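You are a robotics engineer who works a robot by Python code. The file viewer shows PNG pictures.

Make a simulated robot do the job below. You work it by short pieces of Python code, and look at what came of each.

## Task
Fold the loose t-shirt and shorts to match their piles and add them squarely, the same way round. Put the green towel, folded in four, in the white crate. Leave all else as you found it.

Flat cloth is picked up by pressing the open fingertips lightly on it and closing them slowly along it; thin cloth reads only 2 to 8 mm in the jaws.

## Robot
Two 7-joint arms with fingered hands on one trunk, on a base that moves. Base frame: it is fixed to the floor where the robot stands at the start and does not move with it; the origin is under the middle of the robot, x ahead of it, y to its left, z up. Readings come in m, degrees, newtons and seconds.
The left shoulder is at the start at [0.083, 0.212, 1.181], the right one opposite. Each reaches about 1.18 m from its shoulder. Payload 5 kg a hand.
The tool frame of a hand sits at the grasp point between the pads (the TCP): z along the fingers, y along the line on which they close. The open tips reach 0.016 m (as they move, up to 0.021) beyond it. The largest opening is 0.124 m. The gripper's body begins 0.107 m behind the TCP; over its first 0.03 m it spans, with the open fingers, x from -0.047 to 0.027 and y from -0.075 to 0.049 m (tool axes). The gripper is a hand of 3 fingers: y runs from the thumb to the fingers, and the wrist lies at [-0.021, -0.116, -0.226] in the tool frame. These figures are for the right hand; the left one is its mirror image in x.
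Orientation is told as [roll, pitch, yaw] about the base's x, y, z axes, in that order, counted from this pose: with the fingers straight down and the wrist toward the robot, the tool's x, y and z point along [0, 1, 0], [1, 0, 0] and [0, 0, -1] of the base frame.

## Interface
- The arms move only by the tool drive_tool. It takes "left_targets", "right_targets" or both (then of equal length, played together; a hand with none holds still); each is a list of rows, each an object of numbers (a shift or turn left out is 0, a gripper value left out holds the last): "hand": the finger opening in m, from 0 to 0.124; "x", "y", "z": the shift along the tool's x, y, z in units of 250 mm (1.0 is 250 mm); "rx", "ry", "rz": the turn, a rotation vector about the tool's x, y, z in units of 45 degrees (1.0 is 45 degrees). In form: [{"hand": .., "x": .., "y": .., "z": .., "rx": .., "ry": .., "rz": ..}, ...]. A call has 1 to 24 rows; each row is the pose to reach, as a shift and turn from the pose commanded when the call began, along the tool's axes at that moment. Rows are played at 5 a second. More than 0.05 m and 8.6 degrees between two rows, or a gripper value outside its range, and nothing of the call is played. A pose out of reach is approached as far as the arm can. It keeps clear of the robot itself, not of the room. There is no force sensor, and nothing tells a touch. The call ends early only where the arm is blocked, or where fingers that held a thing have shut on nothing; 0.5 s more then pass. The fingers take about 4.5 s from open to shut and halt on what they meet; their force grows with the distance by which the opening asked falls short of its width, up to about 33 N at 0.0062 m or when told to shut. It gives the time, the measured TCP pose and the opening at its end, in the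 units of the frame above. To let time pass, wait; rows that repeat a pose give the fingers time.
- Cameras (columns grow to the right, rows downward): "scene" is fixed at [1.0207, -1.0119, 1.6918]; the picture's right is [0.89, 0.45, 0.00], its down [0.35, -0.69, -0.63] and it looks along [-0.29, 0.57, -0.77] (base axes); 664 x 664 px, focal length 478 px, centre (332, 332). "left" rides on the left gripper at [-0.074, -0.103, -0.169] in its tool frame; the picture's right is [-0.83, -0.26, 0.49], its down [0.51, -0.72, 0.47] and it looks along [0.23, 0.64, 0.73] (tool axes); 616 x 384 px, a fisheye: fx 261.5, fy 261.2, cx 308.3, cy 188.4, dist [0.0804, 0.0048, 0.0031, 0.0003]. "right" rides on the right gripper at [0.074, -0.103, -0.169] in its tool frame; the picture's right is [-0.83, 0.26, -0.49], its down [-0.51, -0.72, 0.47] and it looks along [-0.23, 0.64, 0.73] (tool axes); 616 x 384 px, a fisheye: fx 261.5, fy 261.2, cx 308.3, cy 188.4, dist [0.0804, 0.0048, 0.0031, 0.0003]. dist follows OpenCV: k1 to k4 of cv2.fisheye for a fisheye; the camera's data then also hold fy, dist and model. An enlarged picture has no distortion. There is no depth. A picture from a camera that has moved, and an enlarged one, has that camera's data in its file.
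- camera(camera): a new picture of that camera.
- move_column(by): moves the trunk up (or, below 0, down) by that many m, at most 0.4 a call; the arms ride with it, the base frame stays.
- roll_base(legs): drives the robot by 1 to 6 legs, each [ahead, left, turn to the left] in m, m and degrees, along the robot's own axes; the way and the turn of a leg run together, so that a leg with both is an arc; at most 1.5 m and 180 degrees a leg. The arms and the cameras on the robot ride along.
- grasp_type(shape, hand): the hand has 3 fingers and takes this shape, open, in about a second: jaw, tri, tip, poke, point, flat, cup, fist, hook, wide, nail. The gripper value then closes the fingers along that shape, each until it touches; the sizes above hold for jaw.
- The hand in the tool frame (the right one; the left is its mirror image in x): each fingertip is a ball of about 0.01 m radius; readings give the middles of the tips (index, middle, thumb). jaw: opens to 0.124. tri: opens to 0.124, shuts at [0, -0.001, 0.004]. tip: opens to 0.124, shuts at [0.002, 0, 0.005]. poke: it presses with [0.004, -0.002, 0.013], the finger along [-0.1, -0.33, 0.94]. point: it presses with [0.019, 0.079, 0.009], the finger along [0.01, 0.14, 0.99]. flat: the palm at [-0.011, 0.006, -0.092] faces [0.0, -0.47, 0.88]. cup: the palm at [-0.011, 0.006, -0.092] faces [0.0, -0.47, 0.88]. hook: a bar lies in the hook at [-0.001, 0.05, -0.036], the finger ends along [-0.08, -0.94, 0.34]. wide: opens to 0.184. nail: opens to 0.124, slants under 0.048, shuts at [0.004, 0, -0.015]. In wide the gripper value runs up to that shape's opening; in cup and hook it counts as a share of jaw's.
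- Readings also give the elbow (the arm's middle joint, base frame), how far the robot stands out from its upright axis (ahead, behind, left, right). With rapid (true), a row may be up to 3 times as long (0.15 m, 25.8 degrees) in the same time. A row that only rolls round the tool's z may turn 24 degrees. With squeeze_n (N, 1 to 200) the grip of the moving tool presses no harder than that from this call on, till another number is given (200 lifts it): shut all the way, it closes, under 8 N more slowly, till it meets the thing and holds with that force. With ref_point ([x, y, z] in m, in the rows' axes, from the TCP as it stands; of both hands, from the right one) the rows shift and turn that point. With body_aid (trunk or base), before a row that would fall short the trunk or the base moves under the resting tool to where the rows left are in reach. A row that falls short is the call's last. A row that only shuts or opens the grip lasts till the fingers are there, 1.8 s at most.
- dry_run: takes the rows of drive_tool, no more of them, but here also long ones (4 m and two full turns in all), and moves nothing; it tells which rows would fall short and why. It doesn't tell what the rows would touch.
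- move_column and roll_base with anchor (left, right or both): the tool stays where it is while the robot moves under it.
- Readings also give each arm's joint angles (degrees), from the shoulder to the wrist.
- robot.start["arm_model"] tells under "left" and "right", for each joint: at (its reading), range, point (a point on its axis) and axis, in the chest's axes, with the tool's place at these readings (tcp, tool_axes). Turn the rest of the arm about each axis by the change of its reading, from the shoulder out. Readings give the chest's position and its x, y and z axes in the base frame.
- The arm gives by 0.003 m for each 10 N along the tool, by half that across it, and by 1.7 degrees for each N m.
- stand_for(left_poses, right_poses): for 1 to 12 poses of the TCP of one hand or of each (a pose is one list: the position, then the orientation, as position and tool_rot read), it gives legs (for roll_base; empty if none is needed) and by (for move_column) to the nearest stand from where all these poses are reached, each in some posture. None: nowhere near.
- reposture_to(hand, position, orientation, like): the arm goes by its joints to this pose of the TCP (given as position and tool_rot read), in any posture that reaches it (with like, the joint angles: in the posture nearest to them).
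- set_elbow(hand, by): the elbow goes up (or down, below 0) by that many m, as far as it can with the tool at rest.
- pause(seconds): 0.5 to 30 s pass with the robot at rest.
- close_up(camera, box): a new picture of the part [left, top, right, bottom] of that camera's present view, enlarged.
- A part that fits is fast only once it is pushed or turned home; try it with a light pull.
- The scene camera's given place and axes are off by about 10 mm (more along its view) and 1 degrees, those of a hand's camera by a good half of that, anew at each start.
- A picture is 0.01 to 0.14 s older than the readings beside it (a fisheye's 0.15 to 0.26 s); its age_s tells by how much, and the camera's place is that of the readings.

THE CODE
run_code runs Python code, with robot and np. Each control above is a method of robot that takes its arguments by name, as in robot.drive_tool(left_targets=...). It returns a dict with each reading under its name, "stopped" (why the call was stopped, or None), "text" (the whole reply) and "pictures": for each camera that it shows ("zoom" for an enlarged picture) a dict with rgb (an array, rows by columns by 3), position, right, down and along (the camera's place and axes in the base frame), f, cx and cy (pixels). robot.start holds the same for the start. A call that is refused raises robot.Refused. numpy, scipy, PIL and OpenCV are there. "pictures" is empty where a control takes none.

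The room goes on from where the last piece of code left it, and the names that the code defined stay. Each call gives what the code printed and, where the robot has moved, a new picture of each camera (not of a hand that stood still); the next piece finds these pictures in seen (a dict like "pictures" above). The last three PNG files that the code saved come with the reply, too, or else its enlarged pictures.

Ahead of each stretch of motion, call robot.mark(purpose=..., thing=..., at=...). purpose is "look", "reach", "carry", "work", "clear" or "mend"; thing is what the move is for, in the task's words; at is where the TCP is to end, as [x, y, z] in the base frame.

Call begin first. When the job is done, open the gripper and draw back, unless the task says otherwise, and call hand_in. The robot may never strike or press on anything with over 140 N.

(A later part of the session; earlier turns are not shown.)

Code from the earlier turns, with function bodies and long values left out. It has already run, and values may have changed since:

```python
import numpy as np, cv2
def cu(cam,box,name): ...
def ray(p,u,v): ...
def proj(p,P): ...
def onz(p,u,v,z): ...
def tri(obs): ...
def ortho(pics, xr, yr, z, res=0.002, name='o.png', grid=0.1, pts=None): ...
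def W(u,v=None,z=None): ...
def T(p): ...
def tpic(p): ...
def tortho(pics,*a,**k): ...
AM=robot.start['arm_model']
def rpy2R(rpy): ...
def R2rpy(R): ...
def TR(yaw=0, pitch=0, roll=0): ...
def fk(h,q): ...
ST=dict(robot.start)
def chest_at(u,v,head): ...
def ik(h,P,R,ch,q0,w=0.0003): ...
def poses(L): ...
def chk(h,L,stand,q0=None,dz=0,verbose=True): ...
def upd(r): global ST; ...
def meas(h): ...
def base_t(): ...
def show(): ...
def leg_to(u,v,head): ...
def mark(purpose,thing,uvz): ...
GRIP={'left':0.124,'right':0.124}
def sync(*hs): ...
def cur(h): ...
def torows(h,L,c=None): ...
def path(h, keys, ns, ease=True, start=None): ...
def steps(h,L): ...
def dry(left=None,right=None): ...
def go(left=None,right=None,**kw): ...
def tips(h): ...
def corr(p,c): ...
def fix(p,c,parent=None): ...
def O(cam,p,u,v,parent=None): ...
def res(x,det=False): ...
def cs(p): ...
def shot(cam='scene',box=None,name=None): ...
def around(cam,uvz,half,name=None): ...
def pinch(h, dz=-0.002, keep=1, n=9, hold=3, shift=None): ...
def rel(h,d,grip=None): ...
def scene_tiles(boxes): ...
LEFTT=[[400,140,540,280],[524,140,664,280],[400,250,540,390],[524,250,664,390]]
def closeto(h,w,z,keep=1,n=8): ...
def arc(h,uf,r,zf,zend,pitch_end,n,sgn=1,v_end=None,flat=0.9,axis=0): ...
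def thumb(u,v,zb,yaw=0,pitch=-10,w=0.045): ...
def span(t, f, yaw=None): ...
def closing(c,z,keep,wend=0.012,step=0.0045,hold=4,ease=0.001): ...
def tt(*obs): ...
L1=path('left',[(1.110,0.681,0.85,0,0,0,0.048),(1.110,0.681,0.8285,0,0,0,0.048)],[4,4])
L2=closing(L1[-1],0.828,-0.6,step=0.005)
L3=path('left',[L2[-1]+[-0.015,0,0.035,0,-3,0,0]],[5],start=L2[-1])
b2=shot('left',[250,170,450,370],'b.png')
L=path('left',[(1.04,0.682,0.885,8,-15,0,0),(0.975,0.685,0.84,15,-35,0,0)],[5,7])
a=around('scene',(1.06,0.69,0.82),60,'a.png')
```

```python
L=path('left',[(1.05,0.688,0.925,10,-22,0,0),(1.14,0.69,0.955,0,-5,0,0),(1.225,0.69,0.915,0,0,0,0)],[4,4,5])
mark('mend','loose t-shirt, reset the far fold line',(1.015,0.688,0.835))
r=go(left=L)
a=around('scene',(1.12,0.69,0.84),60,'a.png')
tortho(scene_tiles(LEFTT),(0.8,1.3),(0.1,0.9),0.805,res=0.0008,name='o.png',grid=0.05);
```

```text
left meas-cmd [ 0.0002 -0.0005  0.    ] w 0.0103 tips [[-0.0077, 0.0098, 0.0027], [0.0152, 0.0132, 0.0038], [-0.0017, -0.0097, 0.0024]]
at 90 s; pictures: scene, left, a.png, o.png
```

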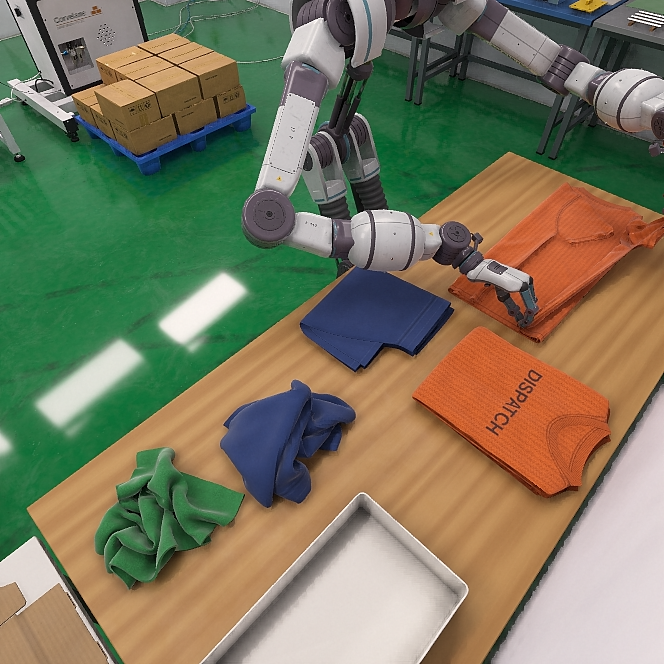

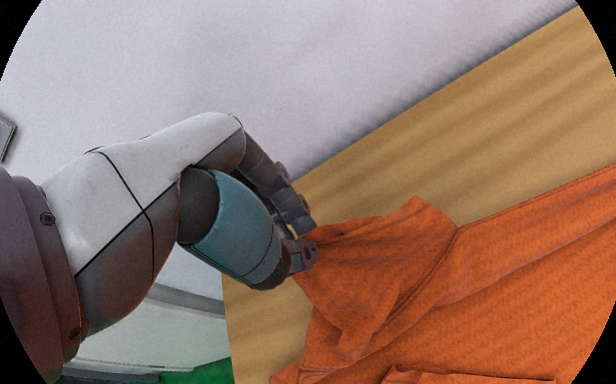

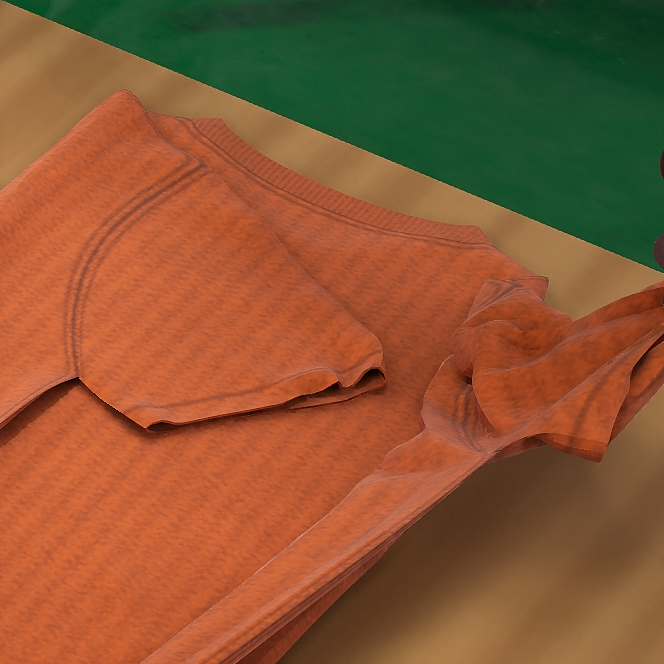

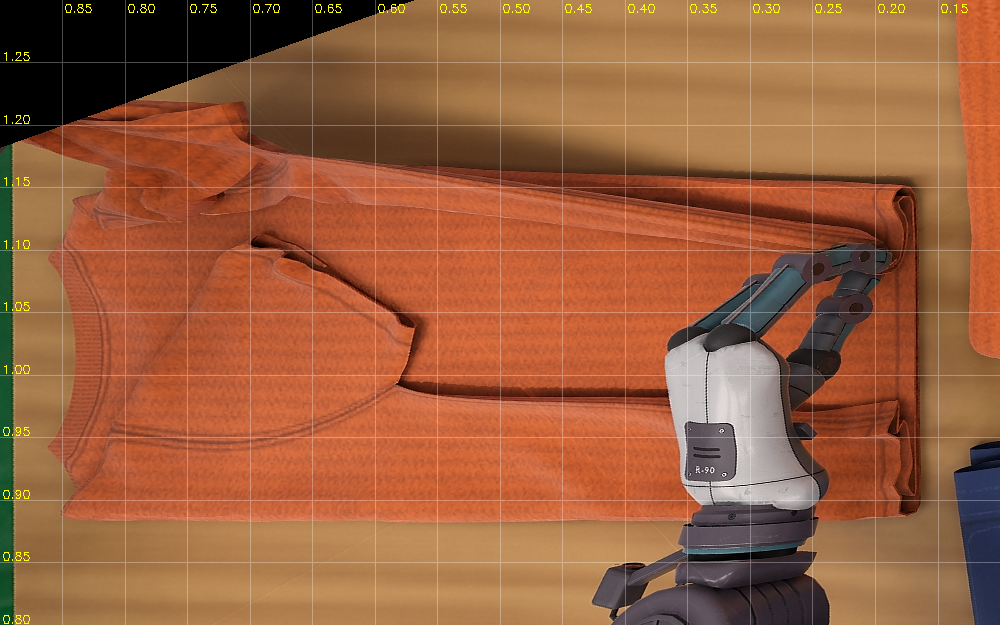

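```python
L=path('left',[(1.285,0.68,0.90,0,0,0,0)],[6])
r=go(left=L)
a=around('scene',(1.12,0.69,0.84),60,'a.png')
tortho(scene_tiles(LEFTT),(0.8,1.3),(0.1,0.9),0.805,res=0.0008,name='o.png',grid=0.05);
b2=shot('left',[250,170,500,384],'b.png');
```

```text
left meas-cmd [ 0.0003 -0.0001  0.0007] w 0.0103 tips [[-0.0077, 0.0098, 0.0027], [0.0152, 0.0132, 0.0038], [-0.0017, -0.0097, 0.0024]]
at 92 s; pictures: scene, left, a.png, o.png, b.png
```

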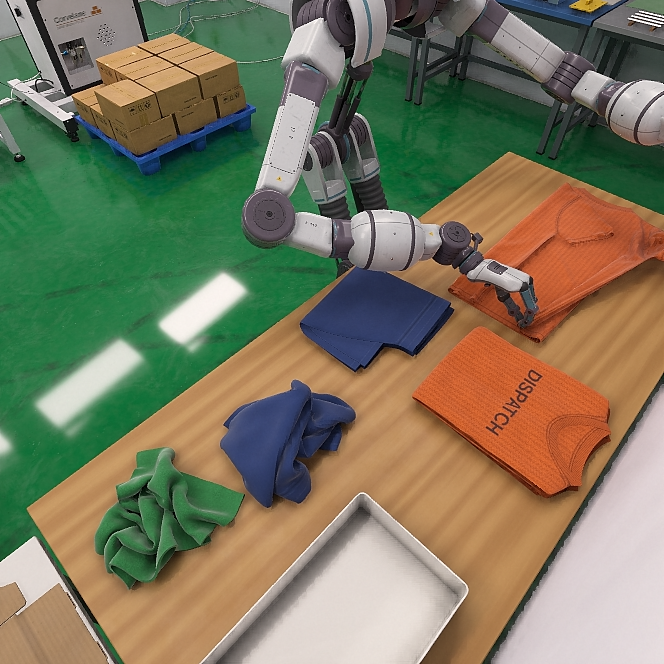

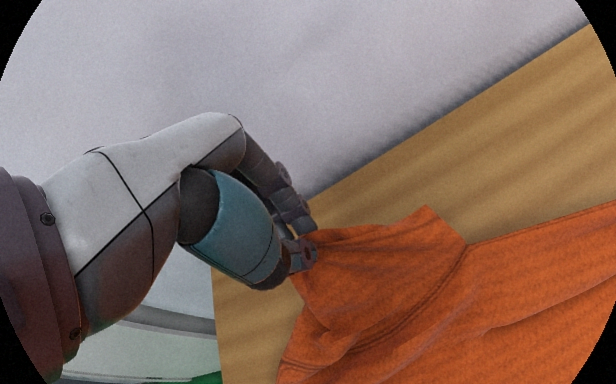

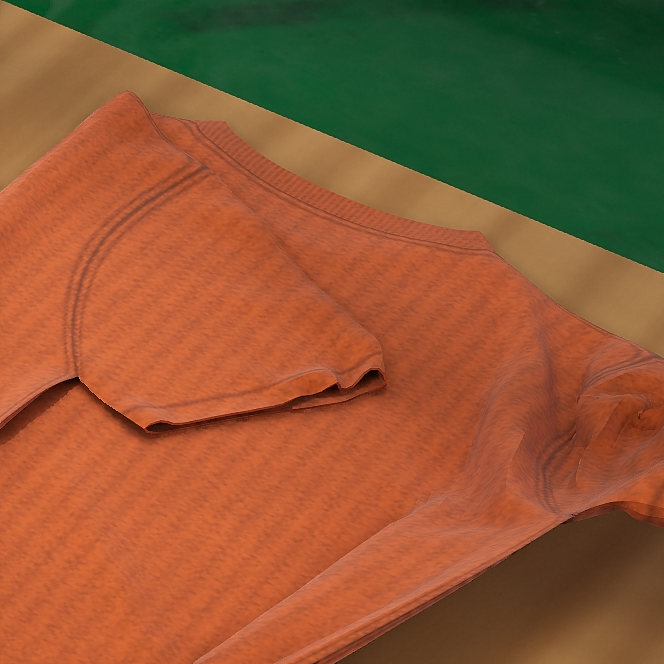

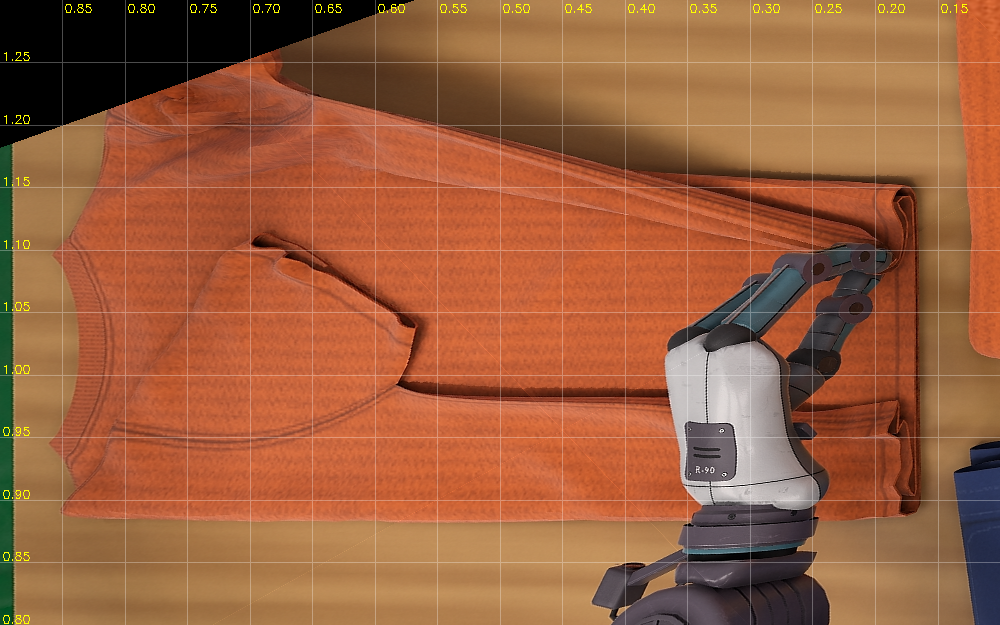

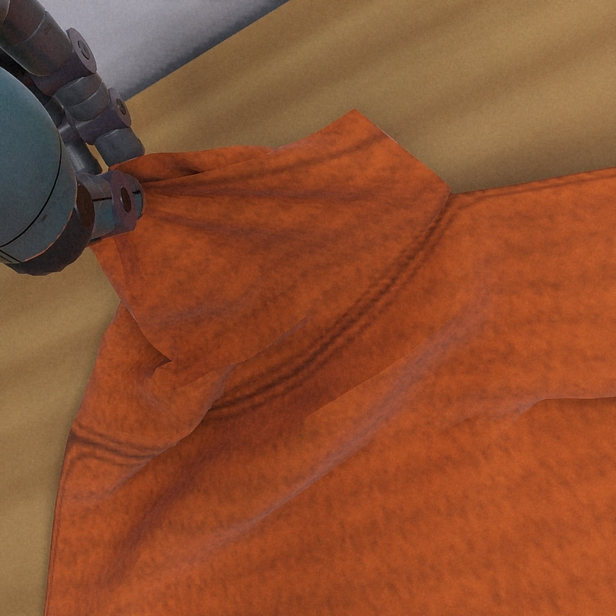

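```python
L=path('left',[(1.225,0.682,0.935,0,-4,0,0),(1.15,0.684,0.95,4,-12,0,0),(1.07,0.686,0.91,10,-24,0,0),(1.015,0.686,0.838,15,-35,0,0)],[4,3,4,5])
mark('work','loose t-shirt, fold the far side in',L[-1])
r=go(left=L)
a=around('scene',(1.06,0.69,0.82),60,'a.png')
tortho(scene_tiles(LEFTT),(0.8,1.3),(0.1,0.9),0.808,res=0.0008,name='o.png',grid=0.05);
```

```text
left meas-cmd [0.0009 0.0003 0.0011] w 0.0103 tips [[-0.008, 0.0093, 0.0037], [0.0152, 0.0132, 0.0038], [-0.0005, -0.0092, 0.0019]]
at 96 s; pictures: scene, left, a.png, o.png
```

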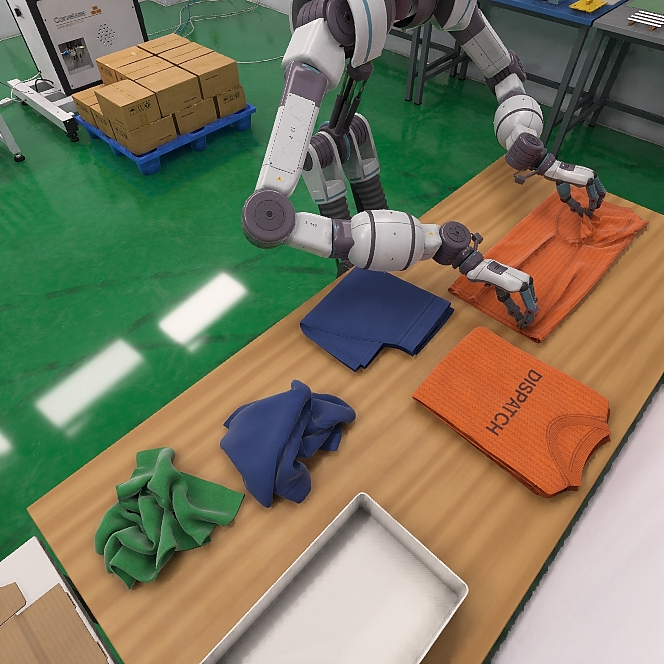

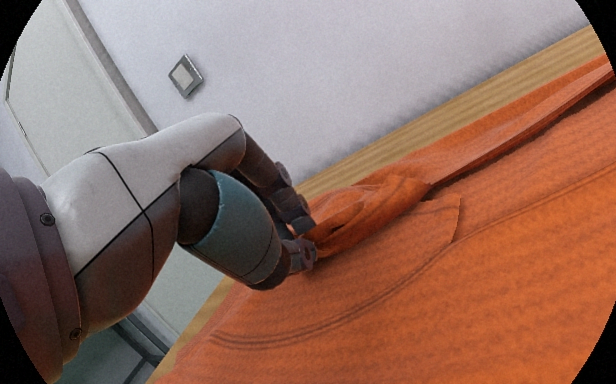

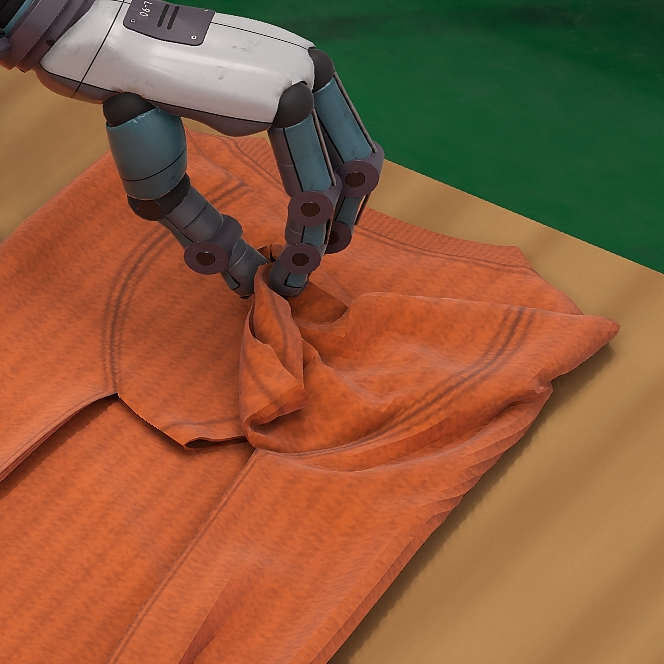

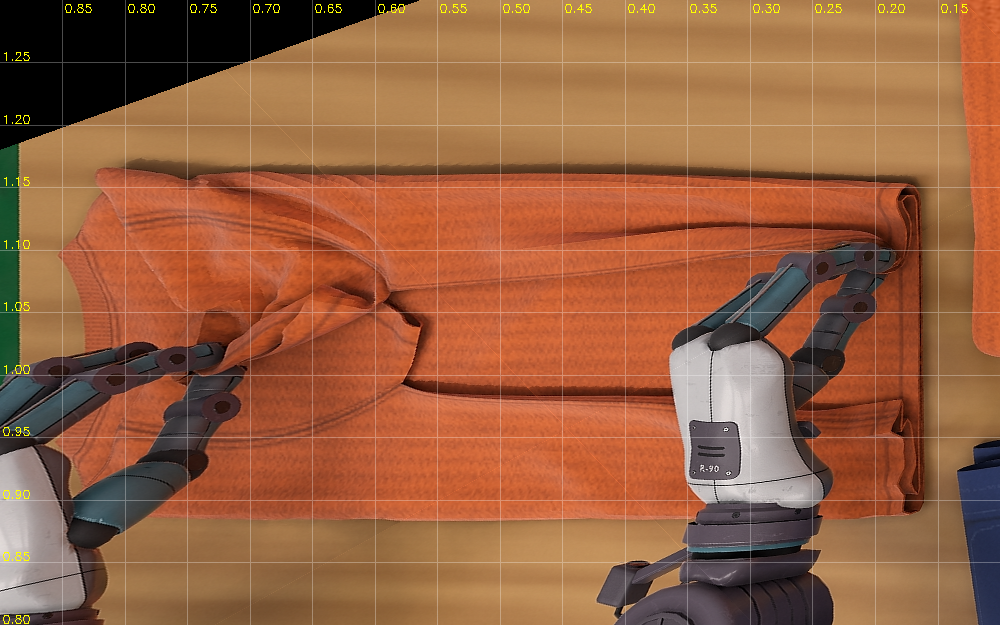

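```python
GRIP['right']=0.0
L=path('left',[(1.008,0.686,0.834,15,-33,0,0.0),(1.0,0.686,0.842,10,-25,0,0.04),thumb(1.03,0.68,0.85)],[2,6,6])
R=path('right',[(1.085,0.193,0.826,0,-33,0,0.0),(1.077,0.193,0.835,0,-25,0,0.04),thumb(1.10,0.2,0.84)],[2,6,6])
for A in (L,R): A[2:,6]=np.minimum(0.045,0.016+0.006*np.arange(12))
mark('clear','loose t-shirt, let go of the far side',L[-1])
r=go(L,R)
a=around('scene',(1.06,0.69,0.82),50,'a.png');a2=around('scene',(1.10,0.22,0.82),45,'c.png')
tortho([shot('left'),shot('left',[250,170,500,384])],(0.9,1.2),(0.5,0.85),0.815,res=0.0005,name='ol.png',grid=0.05);
```

```text
left meas-cmd [ 0.0006 -0.0005  0.0007] w 0.0437 tips [[-0.0077, 0.032, 0.005], [0.0156, 0.0318, 0.0043], [-0.0002, -0.0328, 0.0028]]
right meas-cmd [ 0.     -0.     -0.0001] w 0.0437 tips [[0.0085, 0.0323, 0.005], [-0.0144, 0.032, 0.0052], [-0.0014, -0.0338, 0.0033]]
at 100 s; pictures: scene, right, left, a.png, c.png, ol.png
```

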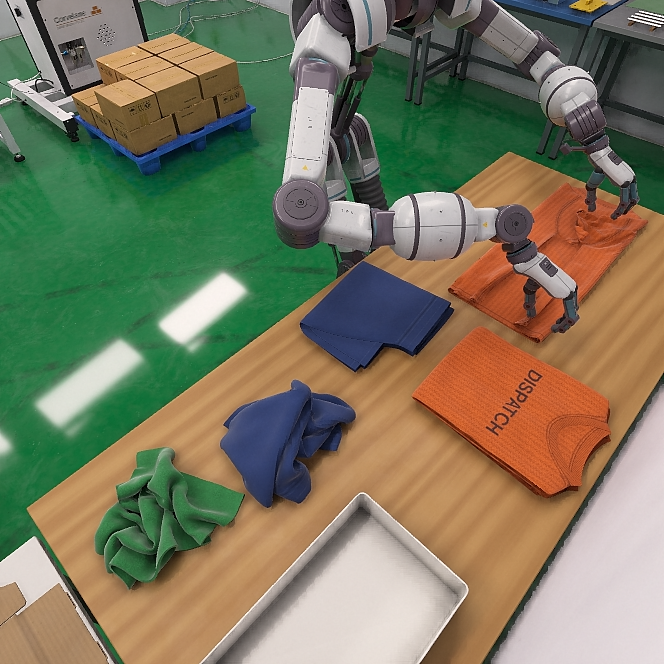

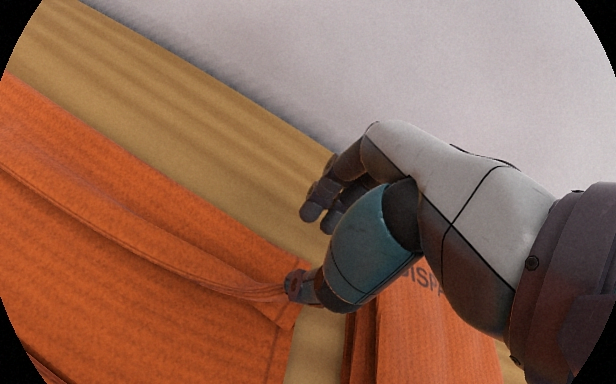

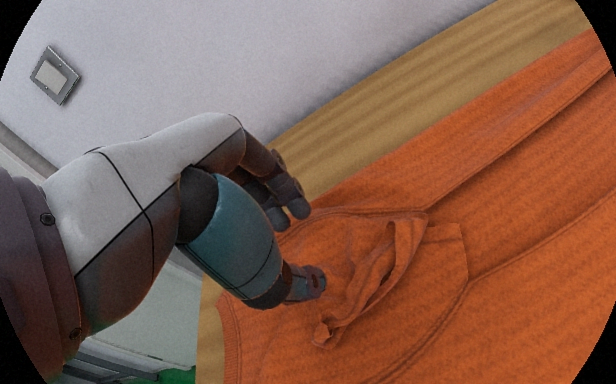

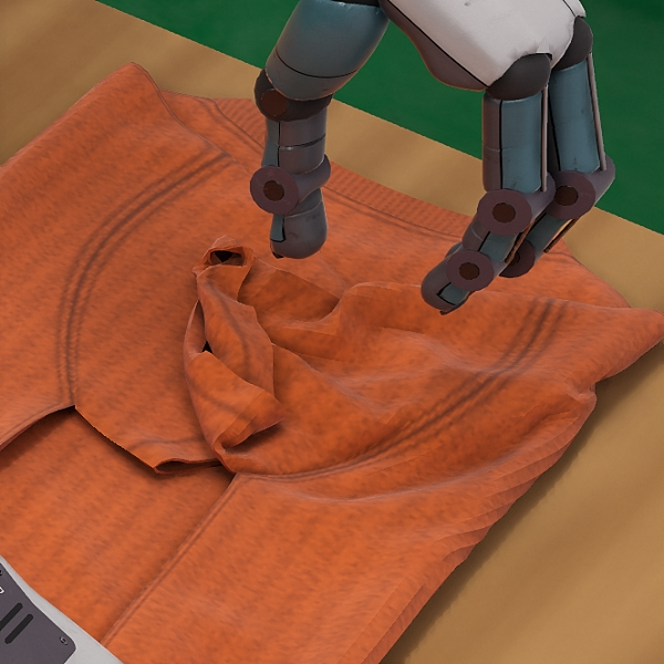

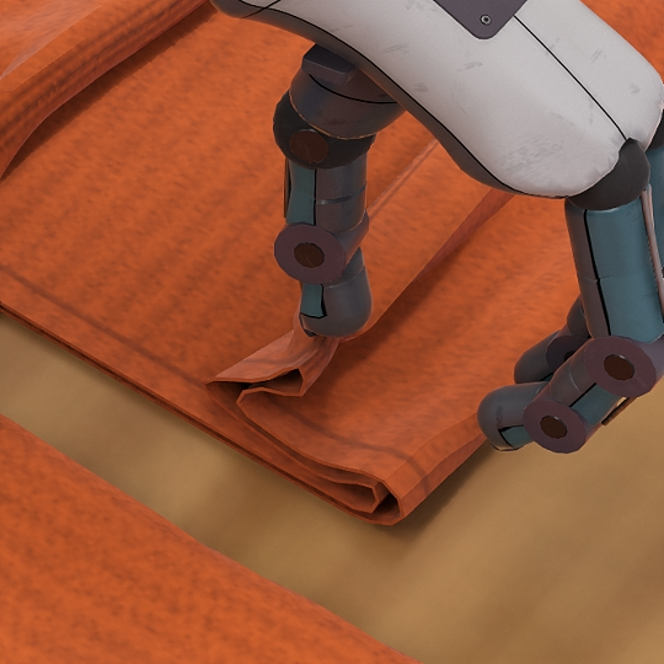

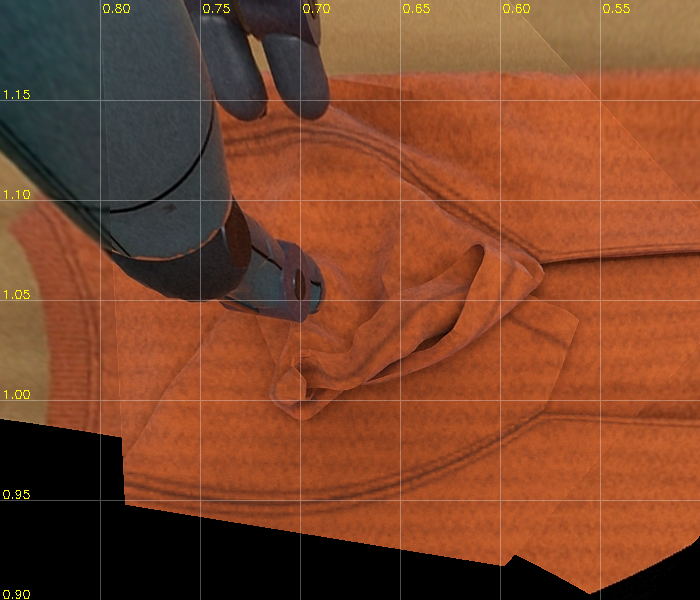

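```python
L=path('left',[thumb(1.035,0.665,0.813),thumb(0.985,0.662,0.8105),thumb(0.935,0.66,0.809),thumb(0.925,0.66,0.84)],[4,5,5,4])
R=path('right',[thumb(1.113,0.20,0.811),thumb(1.08,0.198,0.809),thumb(1.045,0.196,0.807),thumb(1.035,0.196,0.84)],[4,5,5,4])
mark('work','loose t-shirt, smooth the far flap',L[-1])
r=go(L,R)
a=around('scene',(1.03,0.69,0.82),55,'a.png');a2=around('scene',(1.08,0.22,0.82),45,'c.png')
tortho(scene_tiles(LEFTT),(0.8,1.3),(0.1,0.9),0.808,res=0.0008,name='o.png',grid=0.05);
```

```text
left meas-cmd [ 0.0007 -0.0002  0.0009] w 0.0439 tips [[-0.0077, 0.032, 0.005], [0.0156, 0.0318, 0.0043], [-0.0002, -0.0328, 0.0028]]
right meas-cmd [ 0.0001  0.0007 -0.0006] w 0.0437 tips [[0.0085, 0.0323, 0.005], [-0.0144, 0.032, 0.0052], [-0.0014, -0.0338, 0.0033]]
at 104 s; pictures: scene, right, left, a.png, c.png, o.png
```

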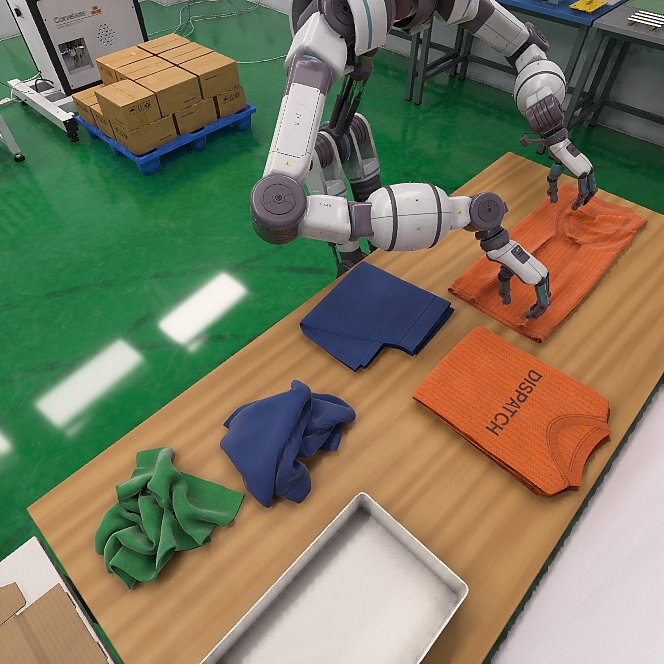

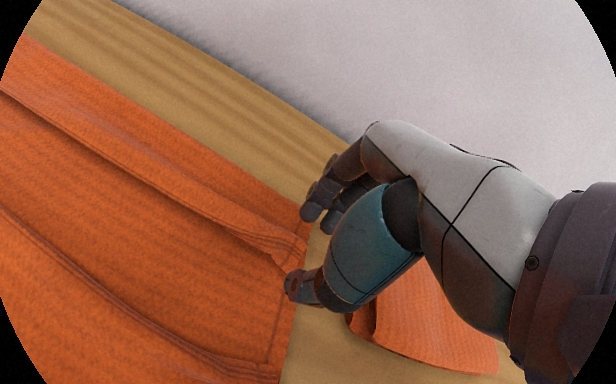

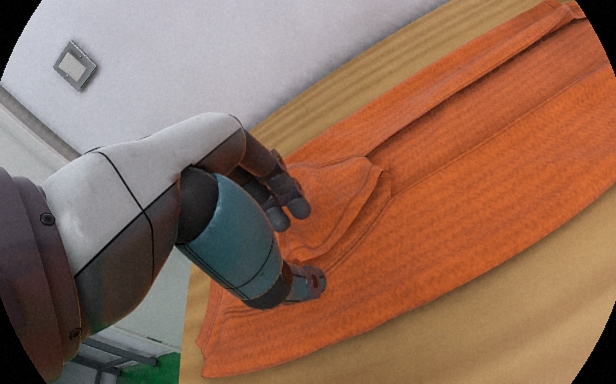

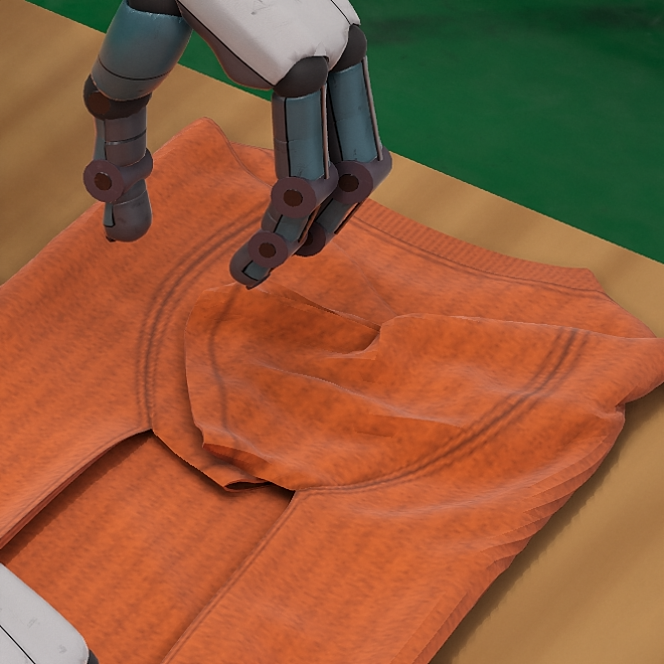

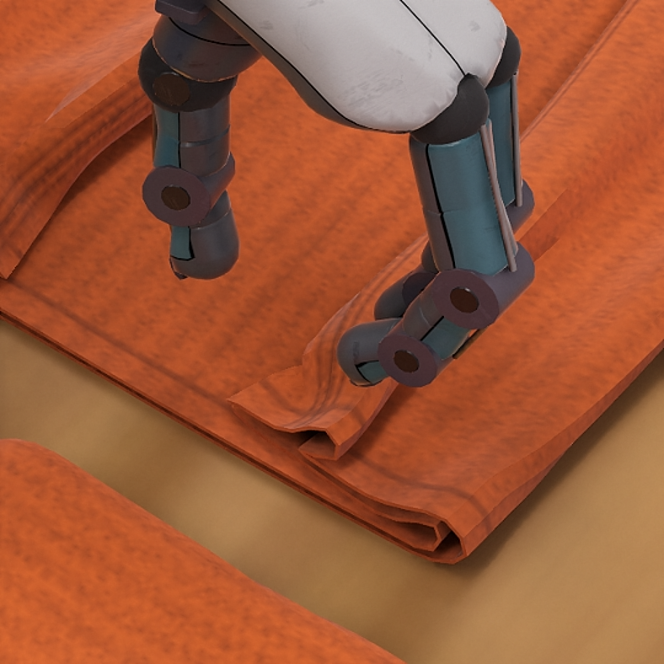

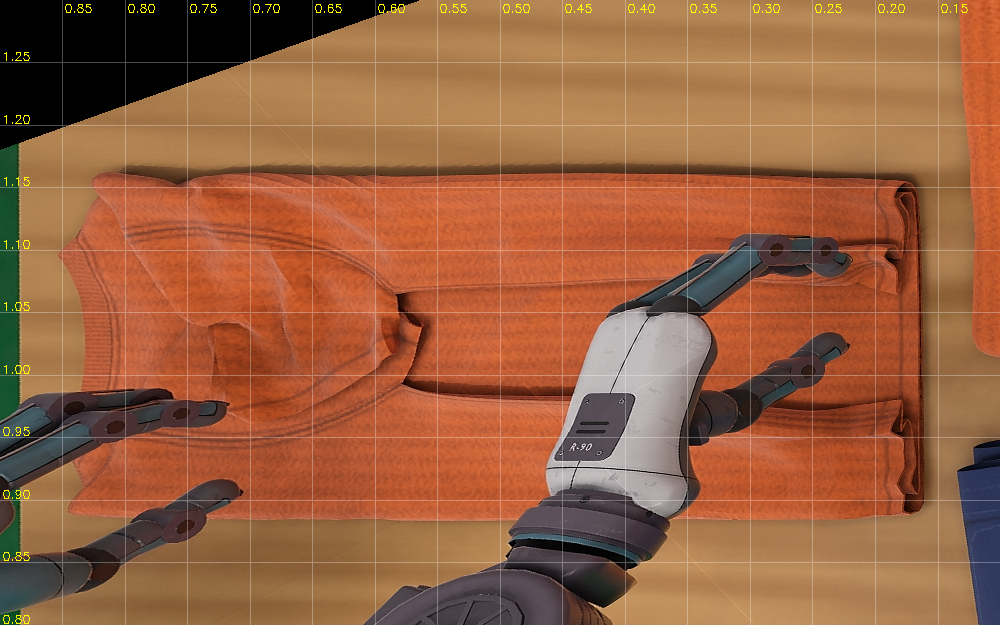

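```python
def score(h,L,stand,q0):
    ch=chest_at(*stand); q=np.array(q0,float); worst=0; m=999; rg=np.array(AM[h]['range']); els=[]
    for p in L:
        q,e,a,pts=ik(h,W(*p[:3]),TR(*p[3:6]),ch,q,w=0.001)
        worst=max(worst,e); m=min(m,np.min(np.minimum(q-rg[:,0],rg[:,1]-q))); els.append(q[3])
    return round(worst,3),int(m),int(min(els)),int(max(els))
def FL(u,y): return [(u,0.195,0.812,y,0,0),(u,0.33,1.03,y,-8,0),(u,0.51,1.08,y,-15,0),(u,0.80,0.84,y,-35,0),(u,0.54,0.82,y,0,0),(u,0.6,1.2,y,0,0)]
qL=[75,40,-60,90,50,-65,20]; qR=[65,50,-65,100,20,-60,70]
import itertools,time
t0=time.time()
for st in [(0.36,0.43,0),(0.36,0.65,-25),(0.4,0.8,-40),(0.42,0.9,-50),(0.45,1.0,-55),(0.5,1.05,-60),(0.4,0.95,-45),(0.35,0.9,-40)]:
    print(st,score('left',FL(1.13,-100),st,qL),score('right',FL(0.912,-80),st,qR))
print(time.time()-t0)
pp=shot('scene',[490,250,600,360],'a.png')
p_,R_=meas('right')
print(T(p_))
```

```text
(0.36, 0.43, 0) (np.float64(0.003), 4, 13, 76) (np.float64(0.064), 2, 69, 119)
(0.36, 0.65, -25) (np.float64(0.001), 8, 41, 92) (np.float64(0.053), 2, 87, 115)
(0.4, 0.8, -40) (np.float64(0.001), 3, 34, 101) (np.float64(0.041), 2, 91, 114)
(0.42, 0.9, -50) (np.float64(0.002), 2, 18, 102) (np.float64(0.033), 2, 77, 112)
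(0.45, 1.0, -55) (np.float64(0.021), 2, 10, 101) (np.float64(0.021), 2, 64, 111)
(0.5, 1.05, -60) (np.float64(0.02), 8, 10, 108) (np.float64(0.033), 2, 59, 123)
(0.4, 0.95, -45) (np.float64(0.034), 6, 9, 92) (np.float64(0.021), 2, 72, 111)
(0.35, 0.9, -40) (np.float64(0.04), 7, 9, 85) (np.float64(0.024), 2, 73, 106)
3.442324638366699
[1.067  0.1967 0.8586]
at 104 s; pictures: a.png
```

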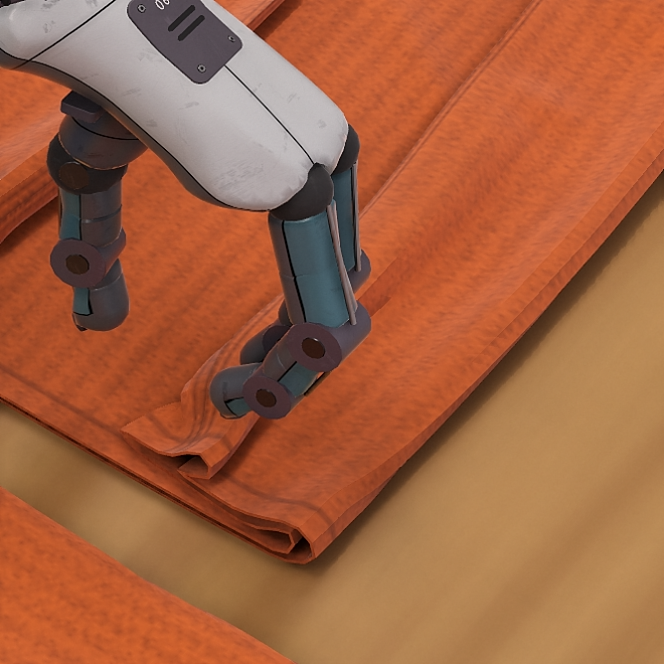

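```python
for st in [(0.42,0.9,-50),(0.5,1.05,-60)]:
    chk('right',FL(0.912,-80),st,q0=qR); chk('left',FL(1.13,-100),st,q0=qL)
```

```text
r (0.912, 0.195, 0.812, -80, 0, 0) err 0.000 0.0 [ 74  21 -66  78  19 -84  81] elb [0.43 0.34 1.05]
r (0.912, 0.33, 1.03, -80, -8, 0) err 0.000 0.0 [  84   20  -67  103   20 -113   88] elb [0.47 0.32 1.12]
r (0.912, 0.51, 1.08, -80, -15, 0) err 0.000 0.0 [ 119    7 -102  113   56 -113  131] elb [0.58 0.34 1.37]
r (0.912, 0.8, 0.84, -80, -35, 0) err 0.033 21.9 [  98  -21 -121  102   44 -113  153] elb [0.72 0.53 1.2 ]
r (0.912, 0.54, 0.82, -80, 0, 0) err 0.000 0.0 [ 103    4 -116  102   50  -92  137] elb [0.6  0.36 1.23]
r (0.912, 0.6, 1.2, -80, 0, 0) err 0.000 0.0 [ 127    5  -89  110   79 -112  130] elb [0.59 0.37 1.44]
l (1.13, 0.195, 0.812, -100, 0, 0) err 0.001 0.2 [ 89   3 -42  12  72 -54 -58] elb [0.91 0.64 1.16]
l (1.13, 0.33, 1.03, -100, -8, 0) err 0.000 0.0 [ 77  32 -37  76  72 -70 -26] elb [1.03 0.87 1.1 ]
l (1.13, 0.51, 1.08, -100, -15, 0) err 0.000 0.0 [ 60  51 -23 100  84 -68 -25] elb [1.04 1.06 1.09]
l (1.13, 0.8, 0.84, -100, -35, 0) err 0.000 0.0 [  8  32  30  96 103 -76 -75] elb [0.79 1.21 0.91]
l (1.13, 0.54, 0.82, -100, 0, 0) err 0.000 0.0 [ 42  26  -3  90  53 -84 -44] elb [0.9  0.98 0.92]
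l (1.13, 0.6, 1.2, -100, 0, 0) err 0.000 0.0 [  68   36   -1  103   70 -113  -21] elb [1.03 0.94 1.07]
r (0.912, 0.195, 0.812, -80, 0, 0) err 0.000 0.0 [ 80  15 -66  59  24 -69  66] elb [0.47 0.49 1.08]
r (0.912, 0.33, 1.03, -80, -8, 0) err 0.000 0.0 [ 85  21 -65  95  21 -98  75] elb [0.44 0.46 1.13]
r (0.912, 0.51, 1.08, -80, -15, 0) err 0.000 0.0 [ 102   17  -86  114   33 -113  103] elb [0.48 0.44 1.24]
r (0.912, 0.8, 0.84, -80, -35, 0) err 0.000 0.0 [  36   -4  -84  103  -62 -113   77] elb [0.47 0.82 0.85]
r (0.912, 0.54, 0.82, -80, 0, 0) err 0.000 0.0 [  44    2  -46  102  -16 -101   61] elb [0.47 0.72 0.88]
r (0.912, 0.6, 1.2, -80, 0, 0) err 0.033 19.8 [  51  -21  -36  123  -39 -113   28] elb [0.64 0.78 0.95]
l (1.13, 0.195, 0.812, -100, 0, 0) err 0.020 5.8 [ 90   2 -43   9  70 -43 -50] elb [0.94 0.71 1.17]
l (1.13, 0.33, 1.03, -100, -8, 0) err 0.000 0.0 [ 80  31 -42  71  67 -65 -18] elb [1.1  0.89 1.12]
l (1.13, 0.51, 1.08, -100, -15, 0) err 0.000 0.0 [ 65  52 -31 101  75 -61 -10] elb [1.15 1.09 1.11]
l (1.13, 0.8, 0.84, -100, -35, 0) err 0.000 0.0 [ 35  89 -62 108  43  28  20] elb [1.14 1.32 1.27]
l (1.13, 0.54, 0.82, -100, 0, 0) err 0.000 0.0 [ 72  55 -68  90  75 -43 -10] elb [1.16 1.08 1.13]
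l (1.13, 0.6, 1.2, -100, 0, 0) err 0.000 0.0 [ 95  65 -57 105  90 -74  -2] elb [1.19 1.12 1.27]
at 104 s; pictures: none, as the robot has not moved
```

```python
st=tuple(base_t())
qL=ST['left_joint angles'];qR=ST['right_joint angles']
chk('right',[(0.95,0.195,0.86,40,0,0),(0.912,0.195,0.812,75,0,0),(0.912,0.33,1.03,75,8,0),(0.912,0.51,1.08,80,15,0),(0.912,0.68,1.0,80,22,0),(0.912,0.80,0.84,80,30,0),(0.912,0.86,0.83,80,-10,0)],st,q0=qR)
chk('left',[(1.05,0.45,0.88,-40,0,0),(1.13,0.195,0.812,-75,0,0),(1.13,0.33,1.03,-75,-8,0),(1.13,0.51,1.08,-80,-15,0),(1.13,0.68,1.0,-80,-22,0),(1.13,0.80,0.84,-80,-30,0),(1.13,0.83,0.83,-80,-10,0)],st,q0=qL)
```

```text
r (0.95, 0.195, 0.86, 40, 0, 0) err 0.000 0.0 [ 66  68 -68 121  56 -45  16] elb [ 0.58 -0.21  1.17]
r (0.912, 0.195, 0.812, 75, 0, 0) err 0.000 0.0 [ 62  66 -67 113  88 -46 -41] elb [ 0.58 -0.21  1.15]
r (0.912, 0.33, 1.03, 75, 8, 0) err 0.000 0.0 [ 85  53 -65 124  83 -73  -8] elb [ 0.71 -0.14  1.19]
r (0.912, 0.51, 1.08, 80, 15, 0) err 0.000 0.0 [ 96  27 -71 115  81 -84   5] elb [0.85 0.03 1.21]
r (0.912, 0.68, 1.0, 80, 22, 0) err 0.000 0.0 [ 95   5 -81  95  73 -84   9] elb [0.89 0.22 1.19]
r (0.912, 0.8, 0.84, 80, 30, 0) err 0.000 0.0 [ 88 -15 -90  65  68 -79   2] elb [0.84 0.38 1.14]
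r (0.912, 0.86, 0.83, 80, -10, 0) err 0.000 0.0 [ 75  -2 -83  82  52 -45   2] elb [0.81 0.27 1.03]
l (1.05, 0.45, 0.88, -40, 0, 0) err 0.000 0.0 [ 67  36 -59 108  45 -66  20] elb [0.72 0.9  1.04]
l (1.13, 0.195, 0.812, -75, 0, 0) err 0.000 0.0 [ 74   2 -62  63  64 -60 -30] elb [0.81 0.63 1.04]
l (1.13, 0.33, 1.03, -75, -8, 0) err 0.000 0.0 [ 79  19 -51  87  75 -71 -25] elb [0.82 0.78 1.09]
l (1.13, 0.51, 1.08, -80, -15, 0) err 0.000 0.0 [ 75  33 -38  89  92 -77 -42] elb [0.77 0.88 1.09]
l (1.13, 0.68, 1.0, -80, -22, 0) err 0.000 0.0 [ 64  41 -28  80 104 -80 -63] elb [0.69 0.94 1.06]
l (1.13, 0.8, 0.84, -80, -30, 0) err 0.000 0.0 [ 59  38 -23  52 110 -87 -92] elb [0.68 0.93 1.03]
l (1.13, 0.83, 0.83, -80, -10, 0) err 0.000 0.0 [ 62  42 -30  60  96 -84 -84] elb [0.68 0.95 1.05]
at 104 s; pictures: none, as the robot has not moved
```

```python
sync()
L=path('left',[(1.04,0.50,0.89,-30,-6,0,0.042),(1.125,0.22,0.865,-76,0,0,0.042),(1.128,0.192,0.835,-80,1,0,0.042)],[7,10,4])
R=path('right',[(0.97,0.19,0.87,35,-7,0,0.042),(0.912,0.19,0.855,78,-4.5,0,0.042),(0.912,0.192,0.835,80,-4.5,0,0.042)],[7,10,4])
L[:,6]=0.042;R[:,6]=0.042
print(steps('left',L),steps('right',R)); dry(L,R)
mark('reach','loose t-shirt, hem corners',L[-1])
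r=go(L,R); show()
tortho([shot('left'),shot('left',[240,150,420,330])],(1.0,1.25),(0.05,0.35),0.805,res=0.0005,name='ol.png',grid=0.05,pts=T(tips('left')));
tortho([shot('right'),shot('right',[220,150,400,330])],(0.8,1.05),(0.05,0.35),0.805,res=0.0005,name='or.png',grid=0.05,pts=T(tips('right')));
around('scene',(1.02,0.18,0.82),70,'a.png');
```

```text
(np.float64(0.03567981731053271), np.float64(5.746110388817299)) (np.float64(0.018801863754103042), np.float64(6.689359668166791))
every row is in reach
left fingertips at the last pose, as now bent (base frame): [[1.123, -0.173, 0.829], [1.145, -0.176, 0.829], [1.138, -0.109, 0.832]]
right fingertips at the last pose, as now bent (base frame): [[0.936, -0.049, 0.833], [0.957, -0.059, 0.833], [0.915, -0.111, 0.829]]
left meas-cmd [-0.0007  0.      0.0003] w 0.043 tips [[-0.0077, 0.0304, 0.0052], [0.0143, 0.0304, 0.0042], [0.0001, -0.032, 0.0029]]
right meas-cmd [ 0.0003 -0.0009  0.    ] w 0.043 tips [[0.0079, 0.0309, 0.0049], [-0.015, 0.0306, 0.0049], [-0.0001, -0.0318, 0.0045]]
left uvz [1.1273 0.192  0.8353] yaw,pitch,roll [-80.1   1.1   0.3] w 0.043 q [ 81   3 -70  62  74 -58 -33] elb [0.84 0.64 1.08]
right uvz [0.9123 0.1911 0.835 ] yaw,pitch,roll [80.  -4.6 -0.3] w 0.043 q [ 72  69 -78 111 103 -43 -55] elb [ 0.59 -0.21  1.19]
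base [0.3629 0.4261 0.5   ] chest [0.3962 0.4299 1.3154] t 108.5
at 108 s; pictures: scene, right, left, ol.png, or.png, a.png
```

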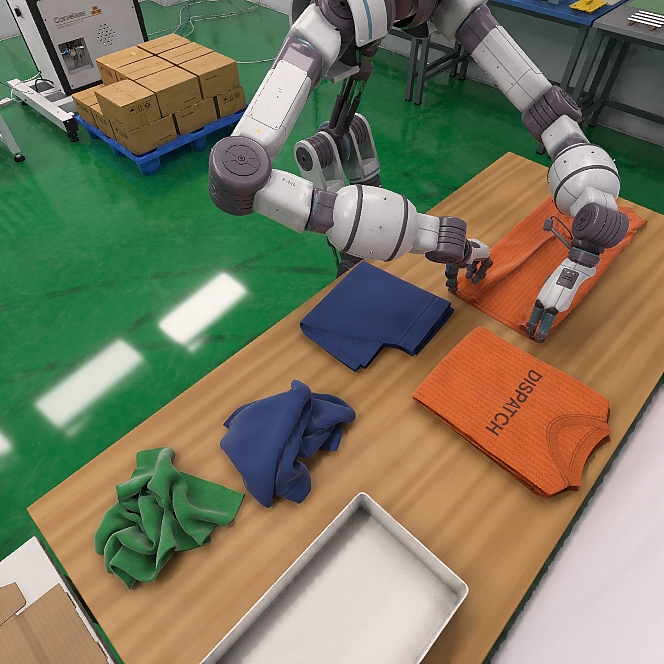

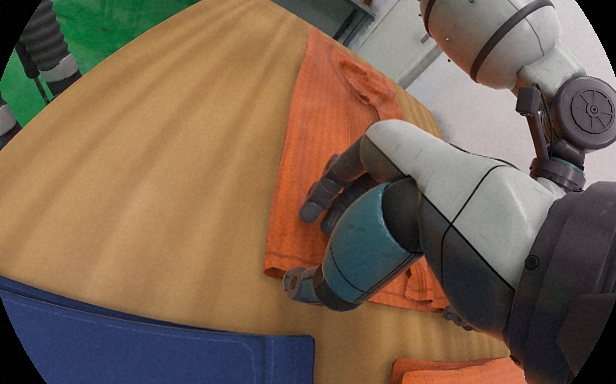

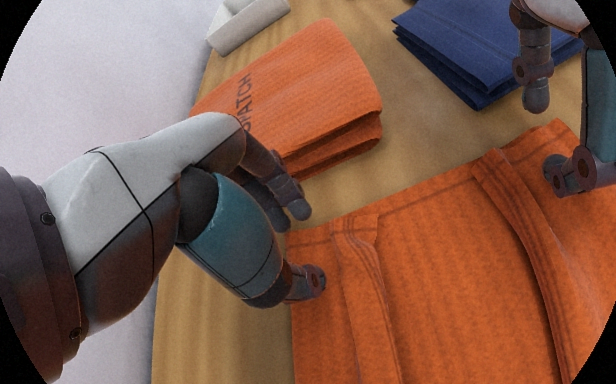

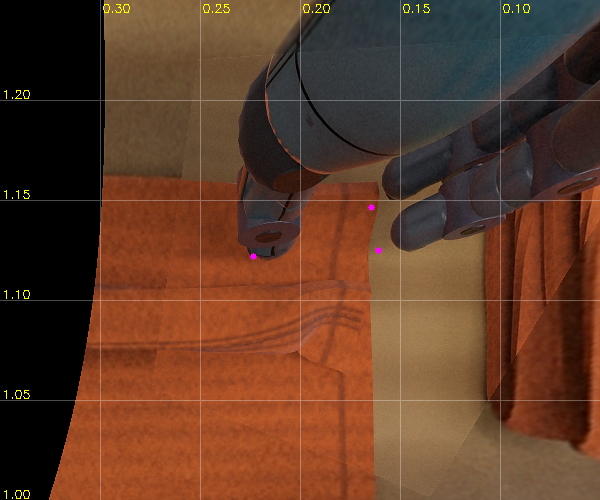

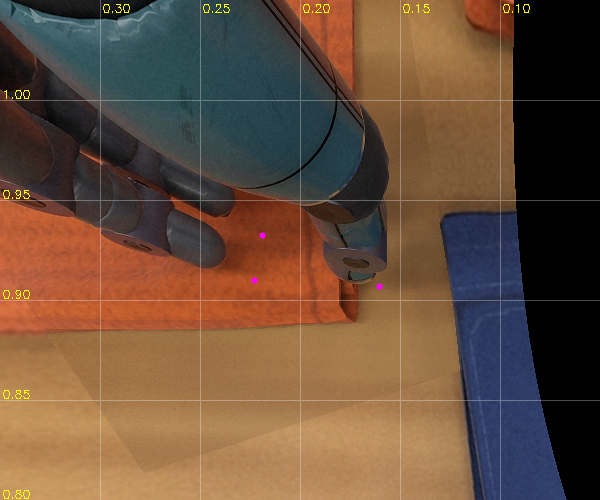

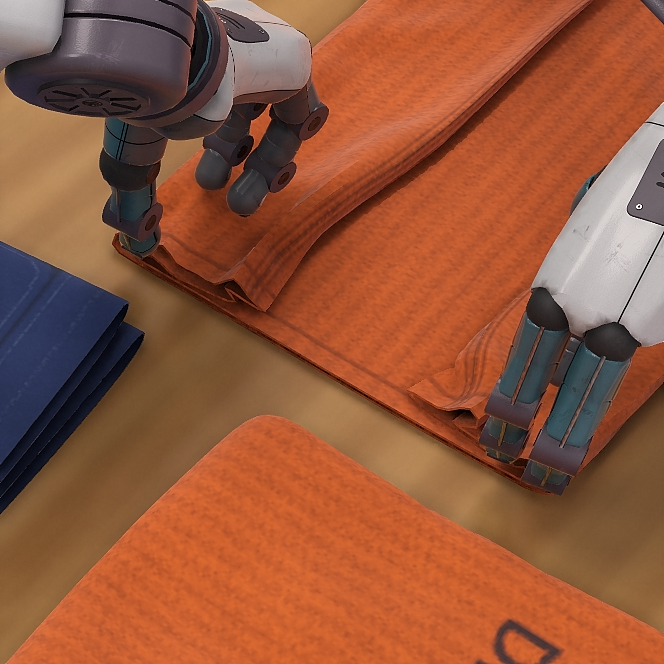

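```python
L1=path('left',[(1.128,0.191,0.8125,-80,0.5,0,0.042)],[4]); R1=path('right',[(0.912,0.193,0.8125,80,-4,0,0.042)],[4])
L2=closing(L1[-1],0.8115,-0.7); R2=closing(R1[-1],0.8115,0.8)
mark('work','loose t-shirt, pinch the hem corners',L2[-1])
r=go(np.r_[L1,L2],np.r_[R1,R2],squeeze_n=11)
around('scene',(1.02,0.2,0.82),70,'a.png');shot('left',[240,170,380,320],'b.png');shot('right',[240,170,380,320],'c.png');
```

```text
left meas-cmd [-0.0007 -0.0002  0.0022] w 0.0172 tips [[-0.0076, 0.0125, 0.0032], [0.0153, 0.0168, 0.0033], [-0.0007, -0.0111, 0.0014]]
right meas-cmd [ 0.0001 -0.0007  0.0014] w 0.0128 tips [[0.009, 0.0117, 0.0039], [-0.0149, 0.0137, 0.0042], [0.0011, -0.0099, 0.0019]]
at 112 s; pictures: scene, right, left, a.png, b.png, c.png
```

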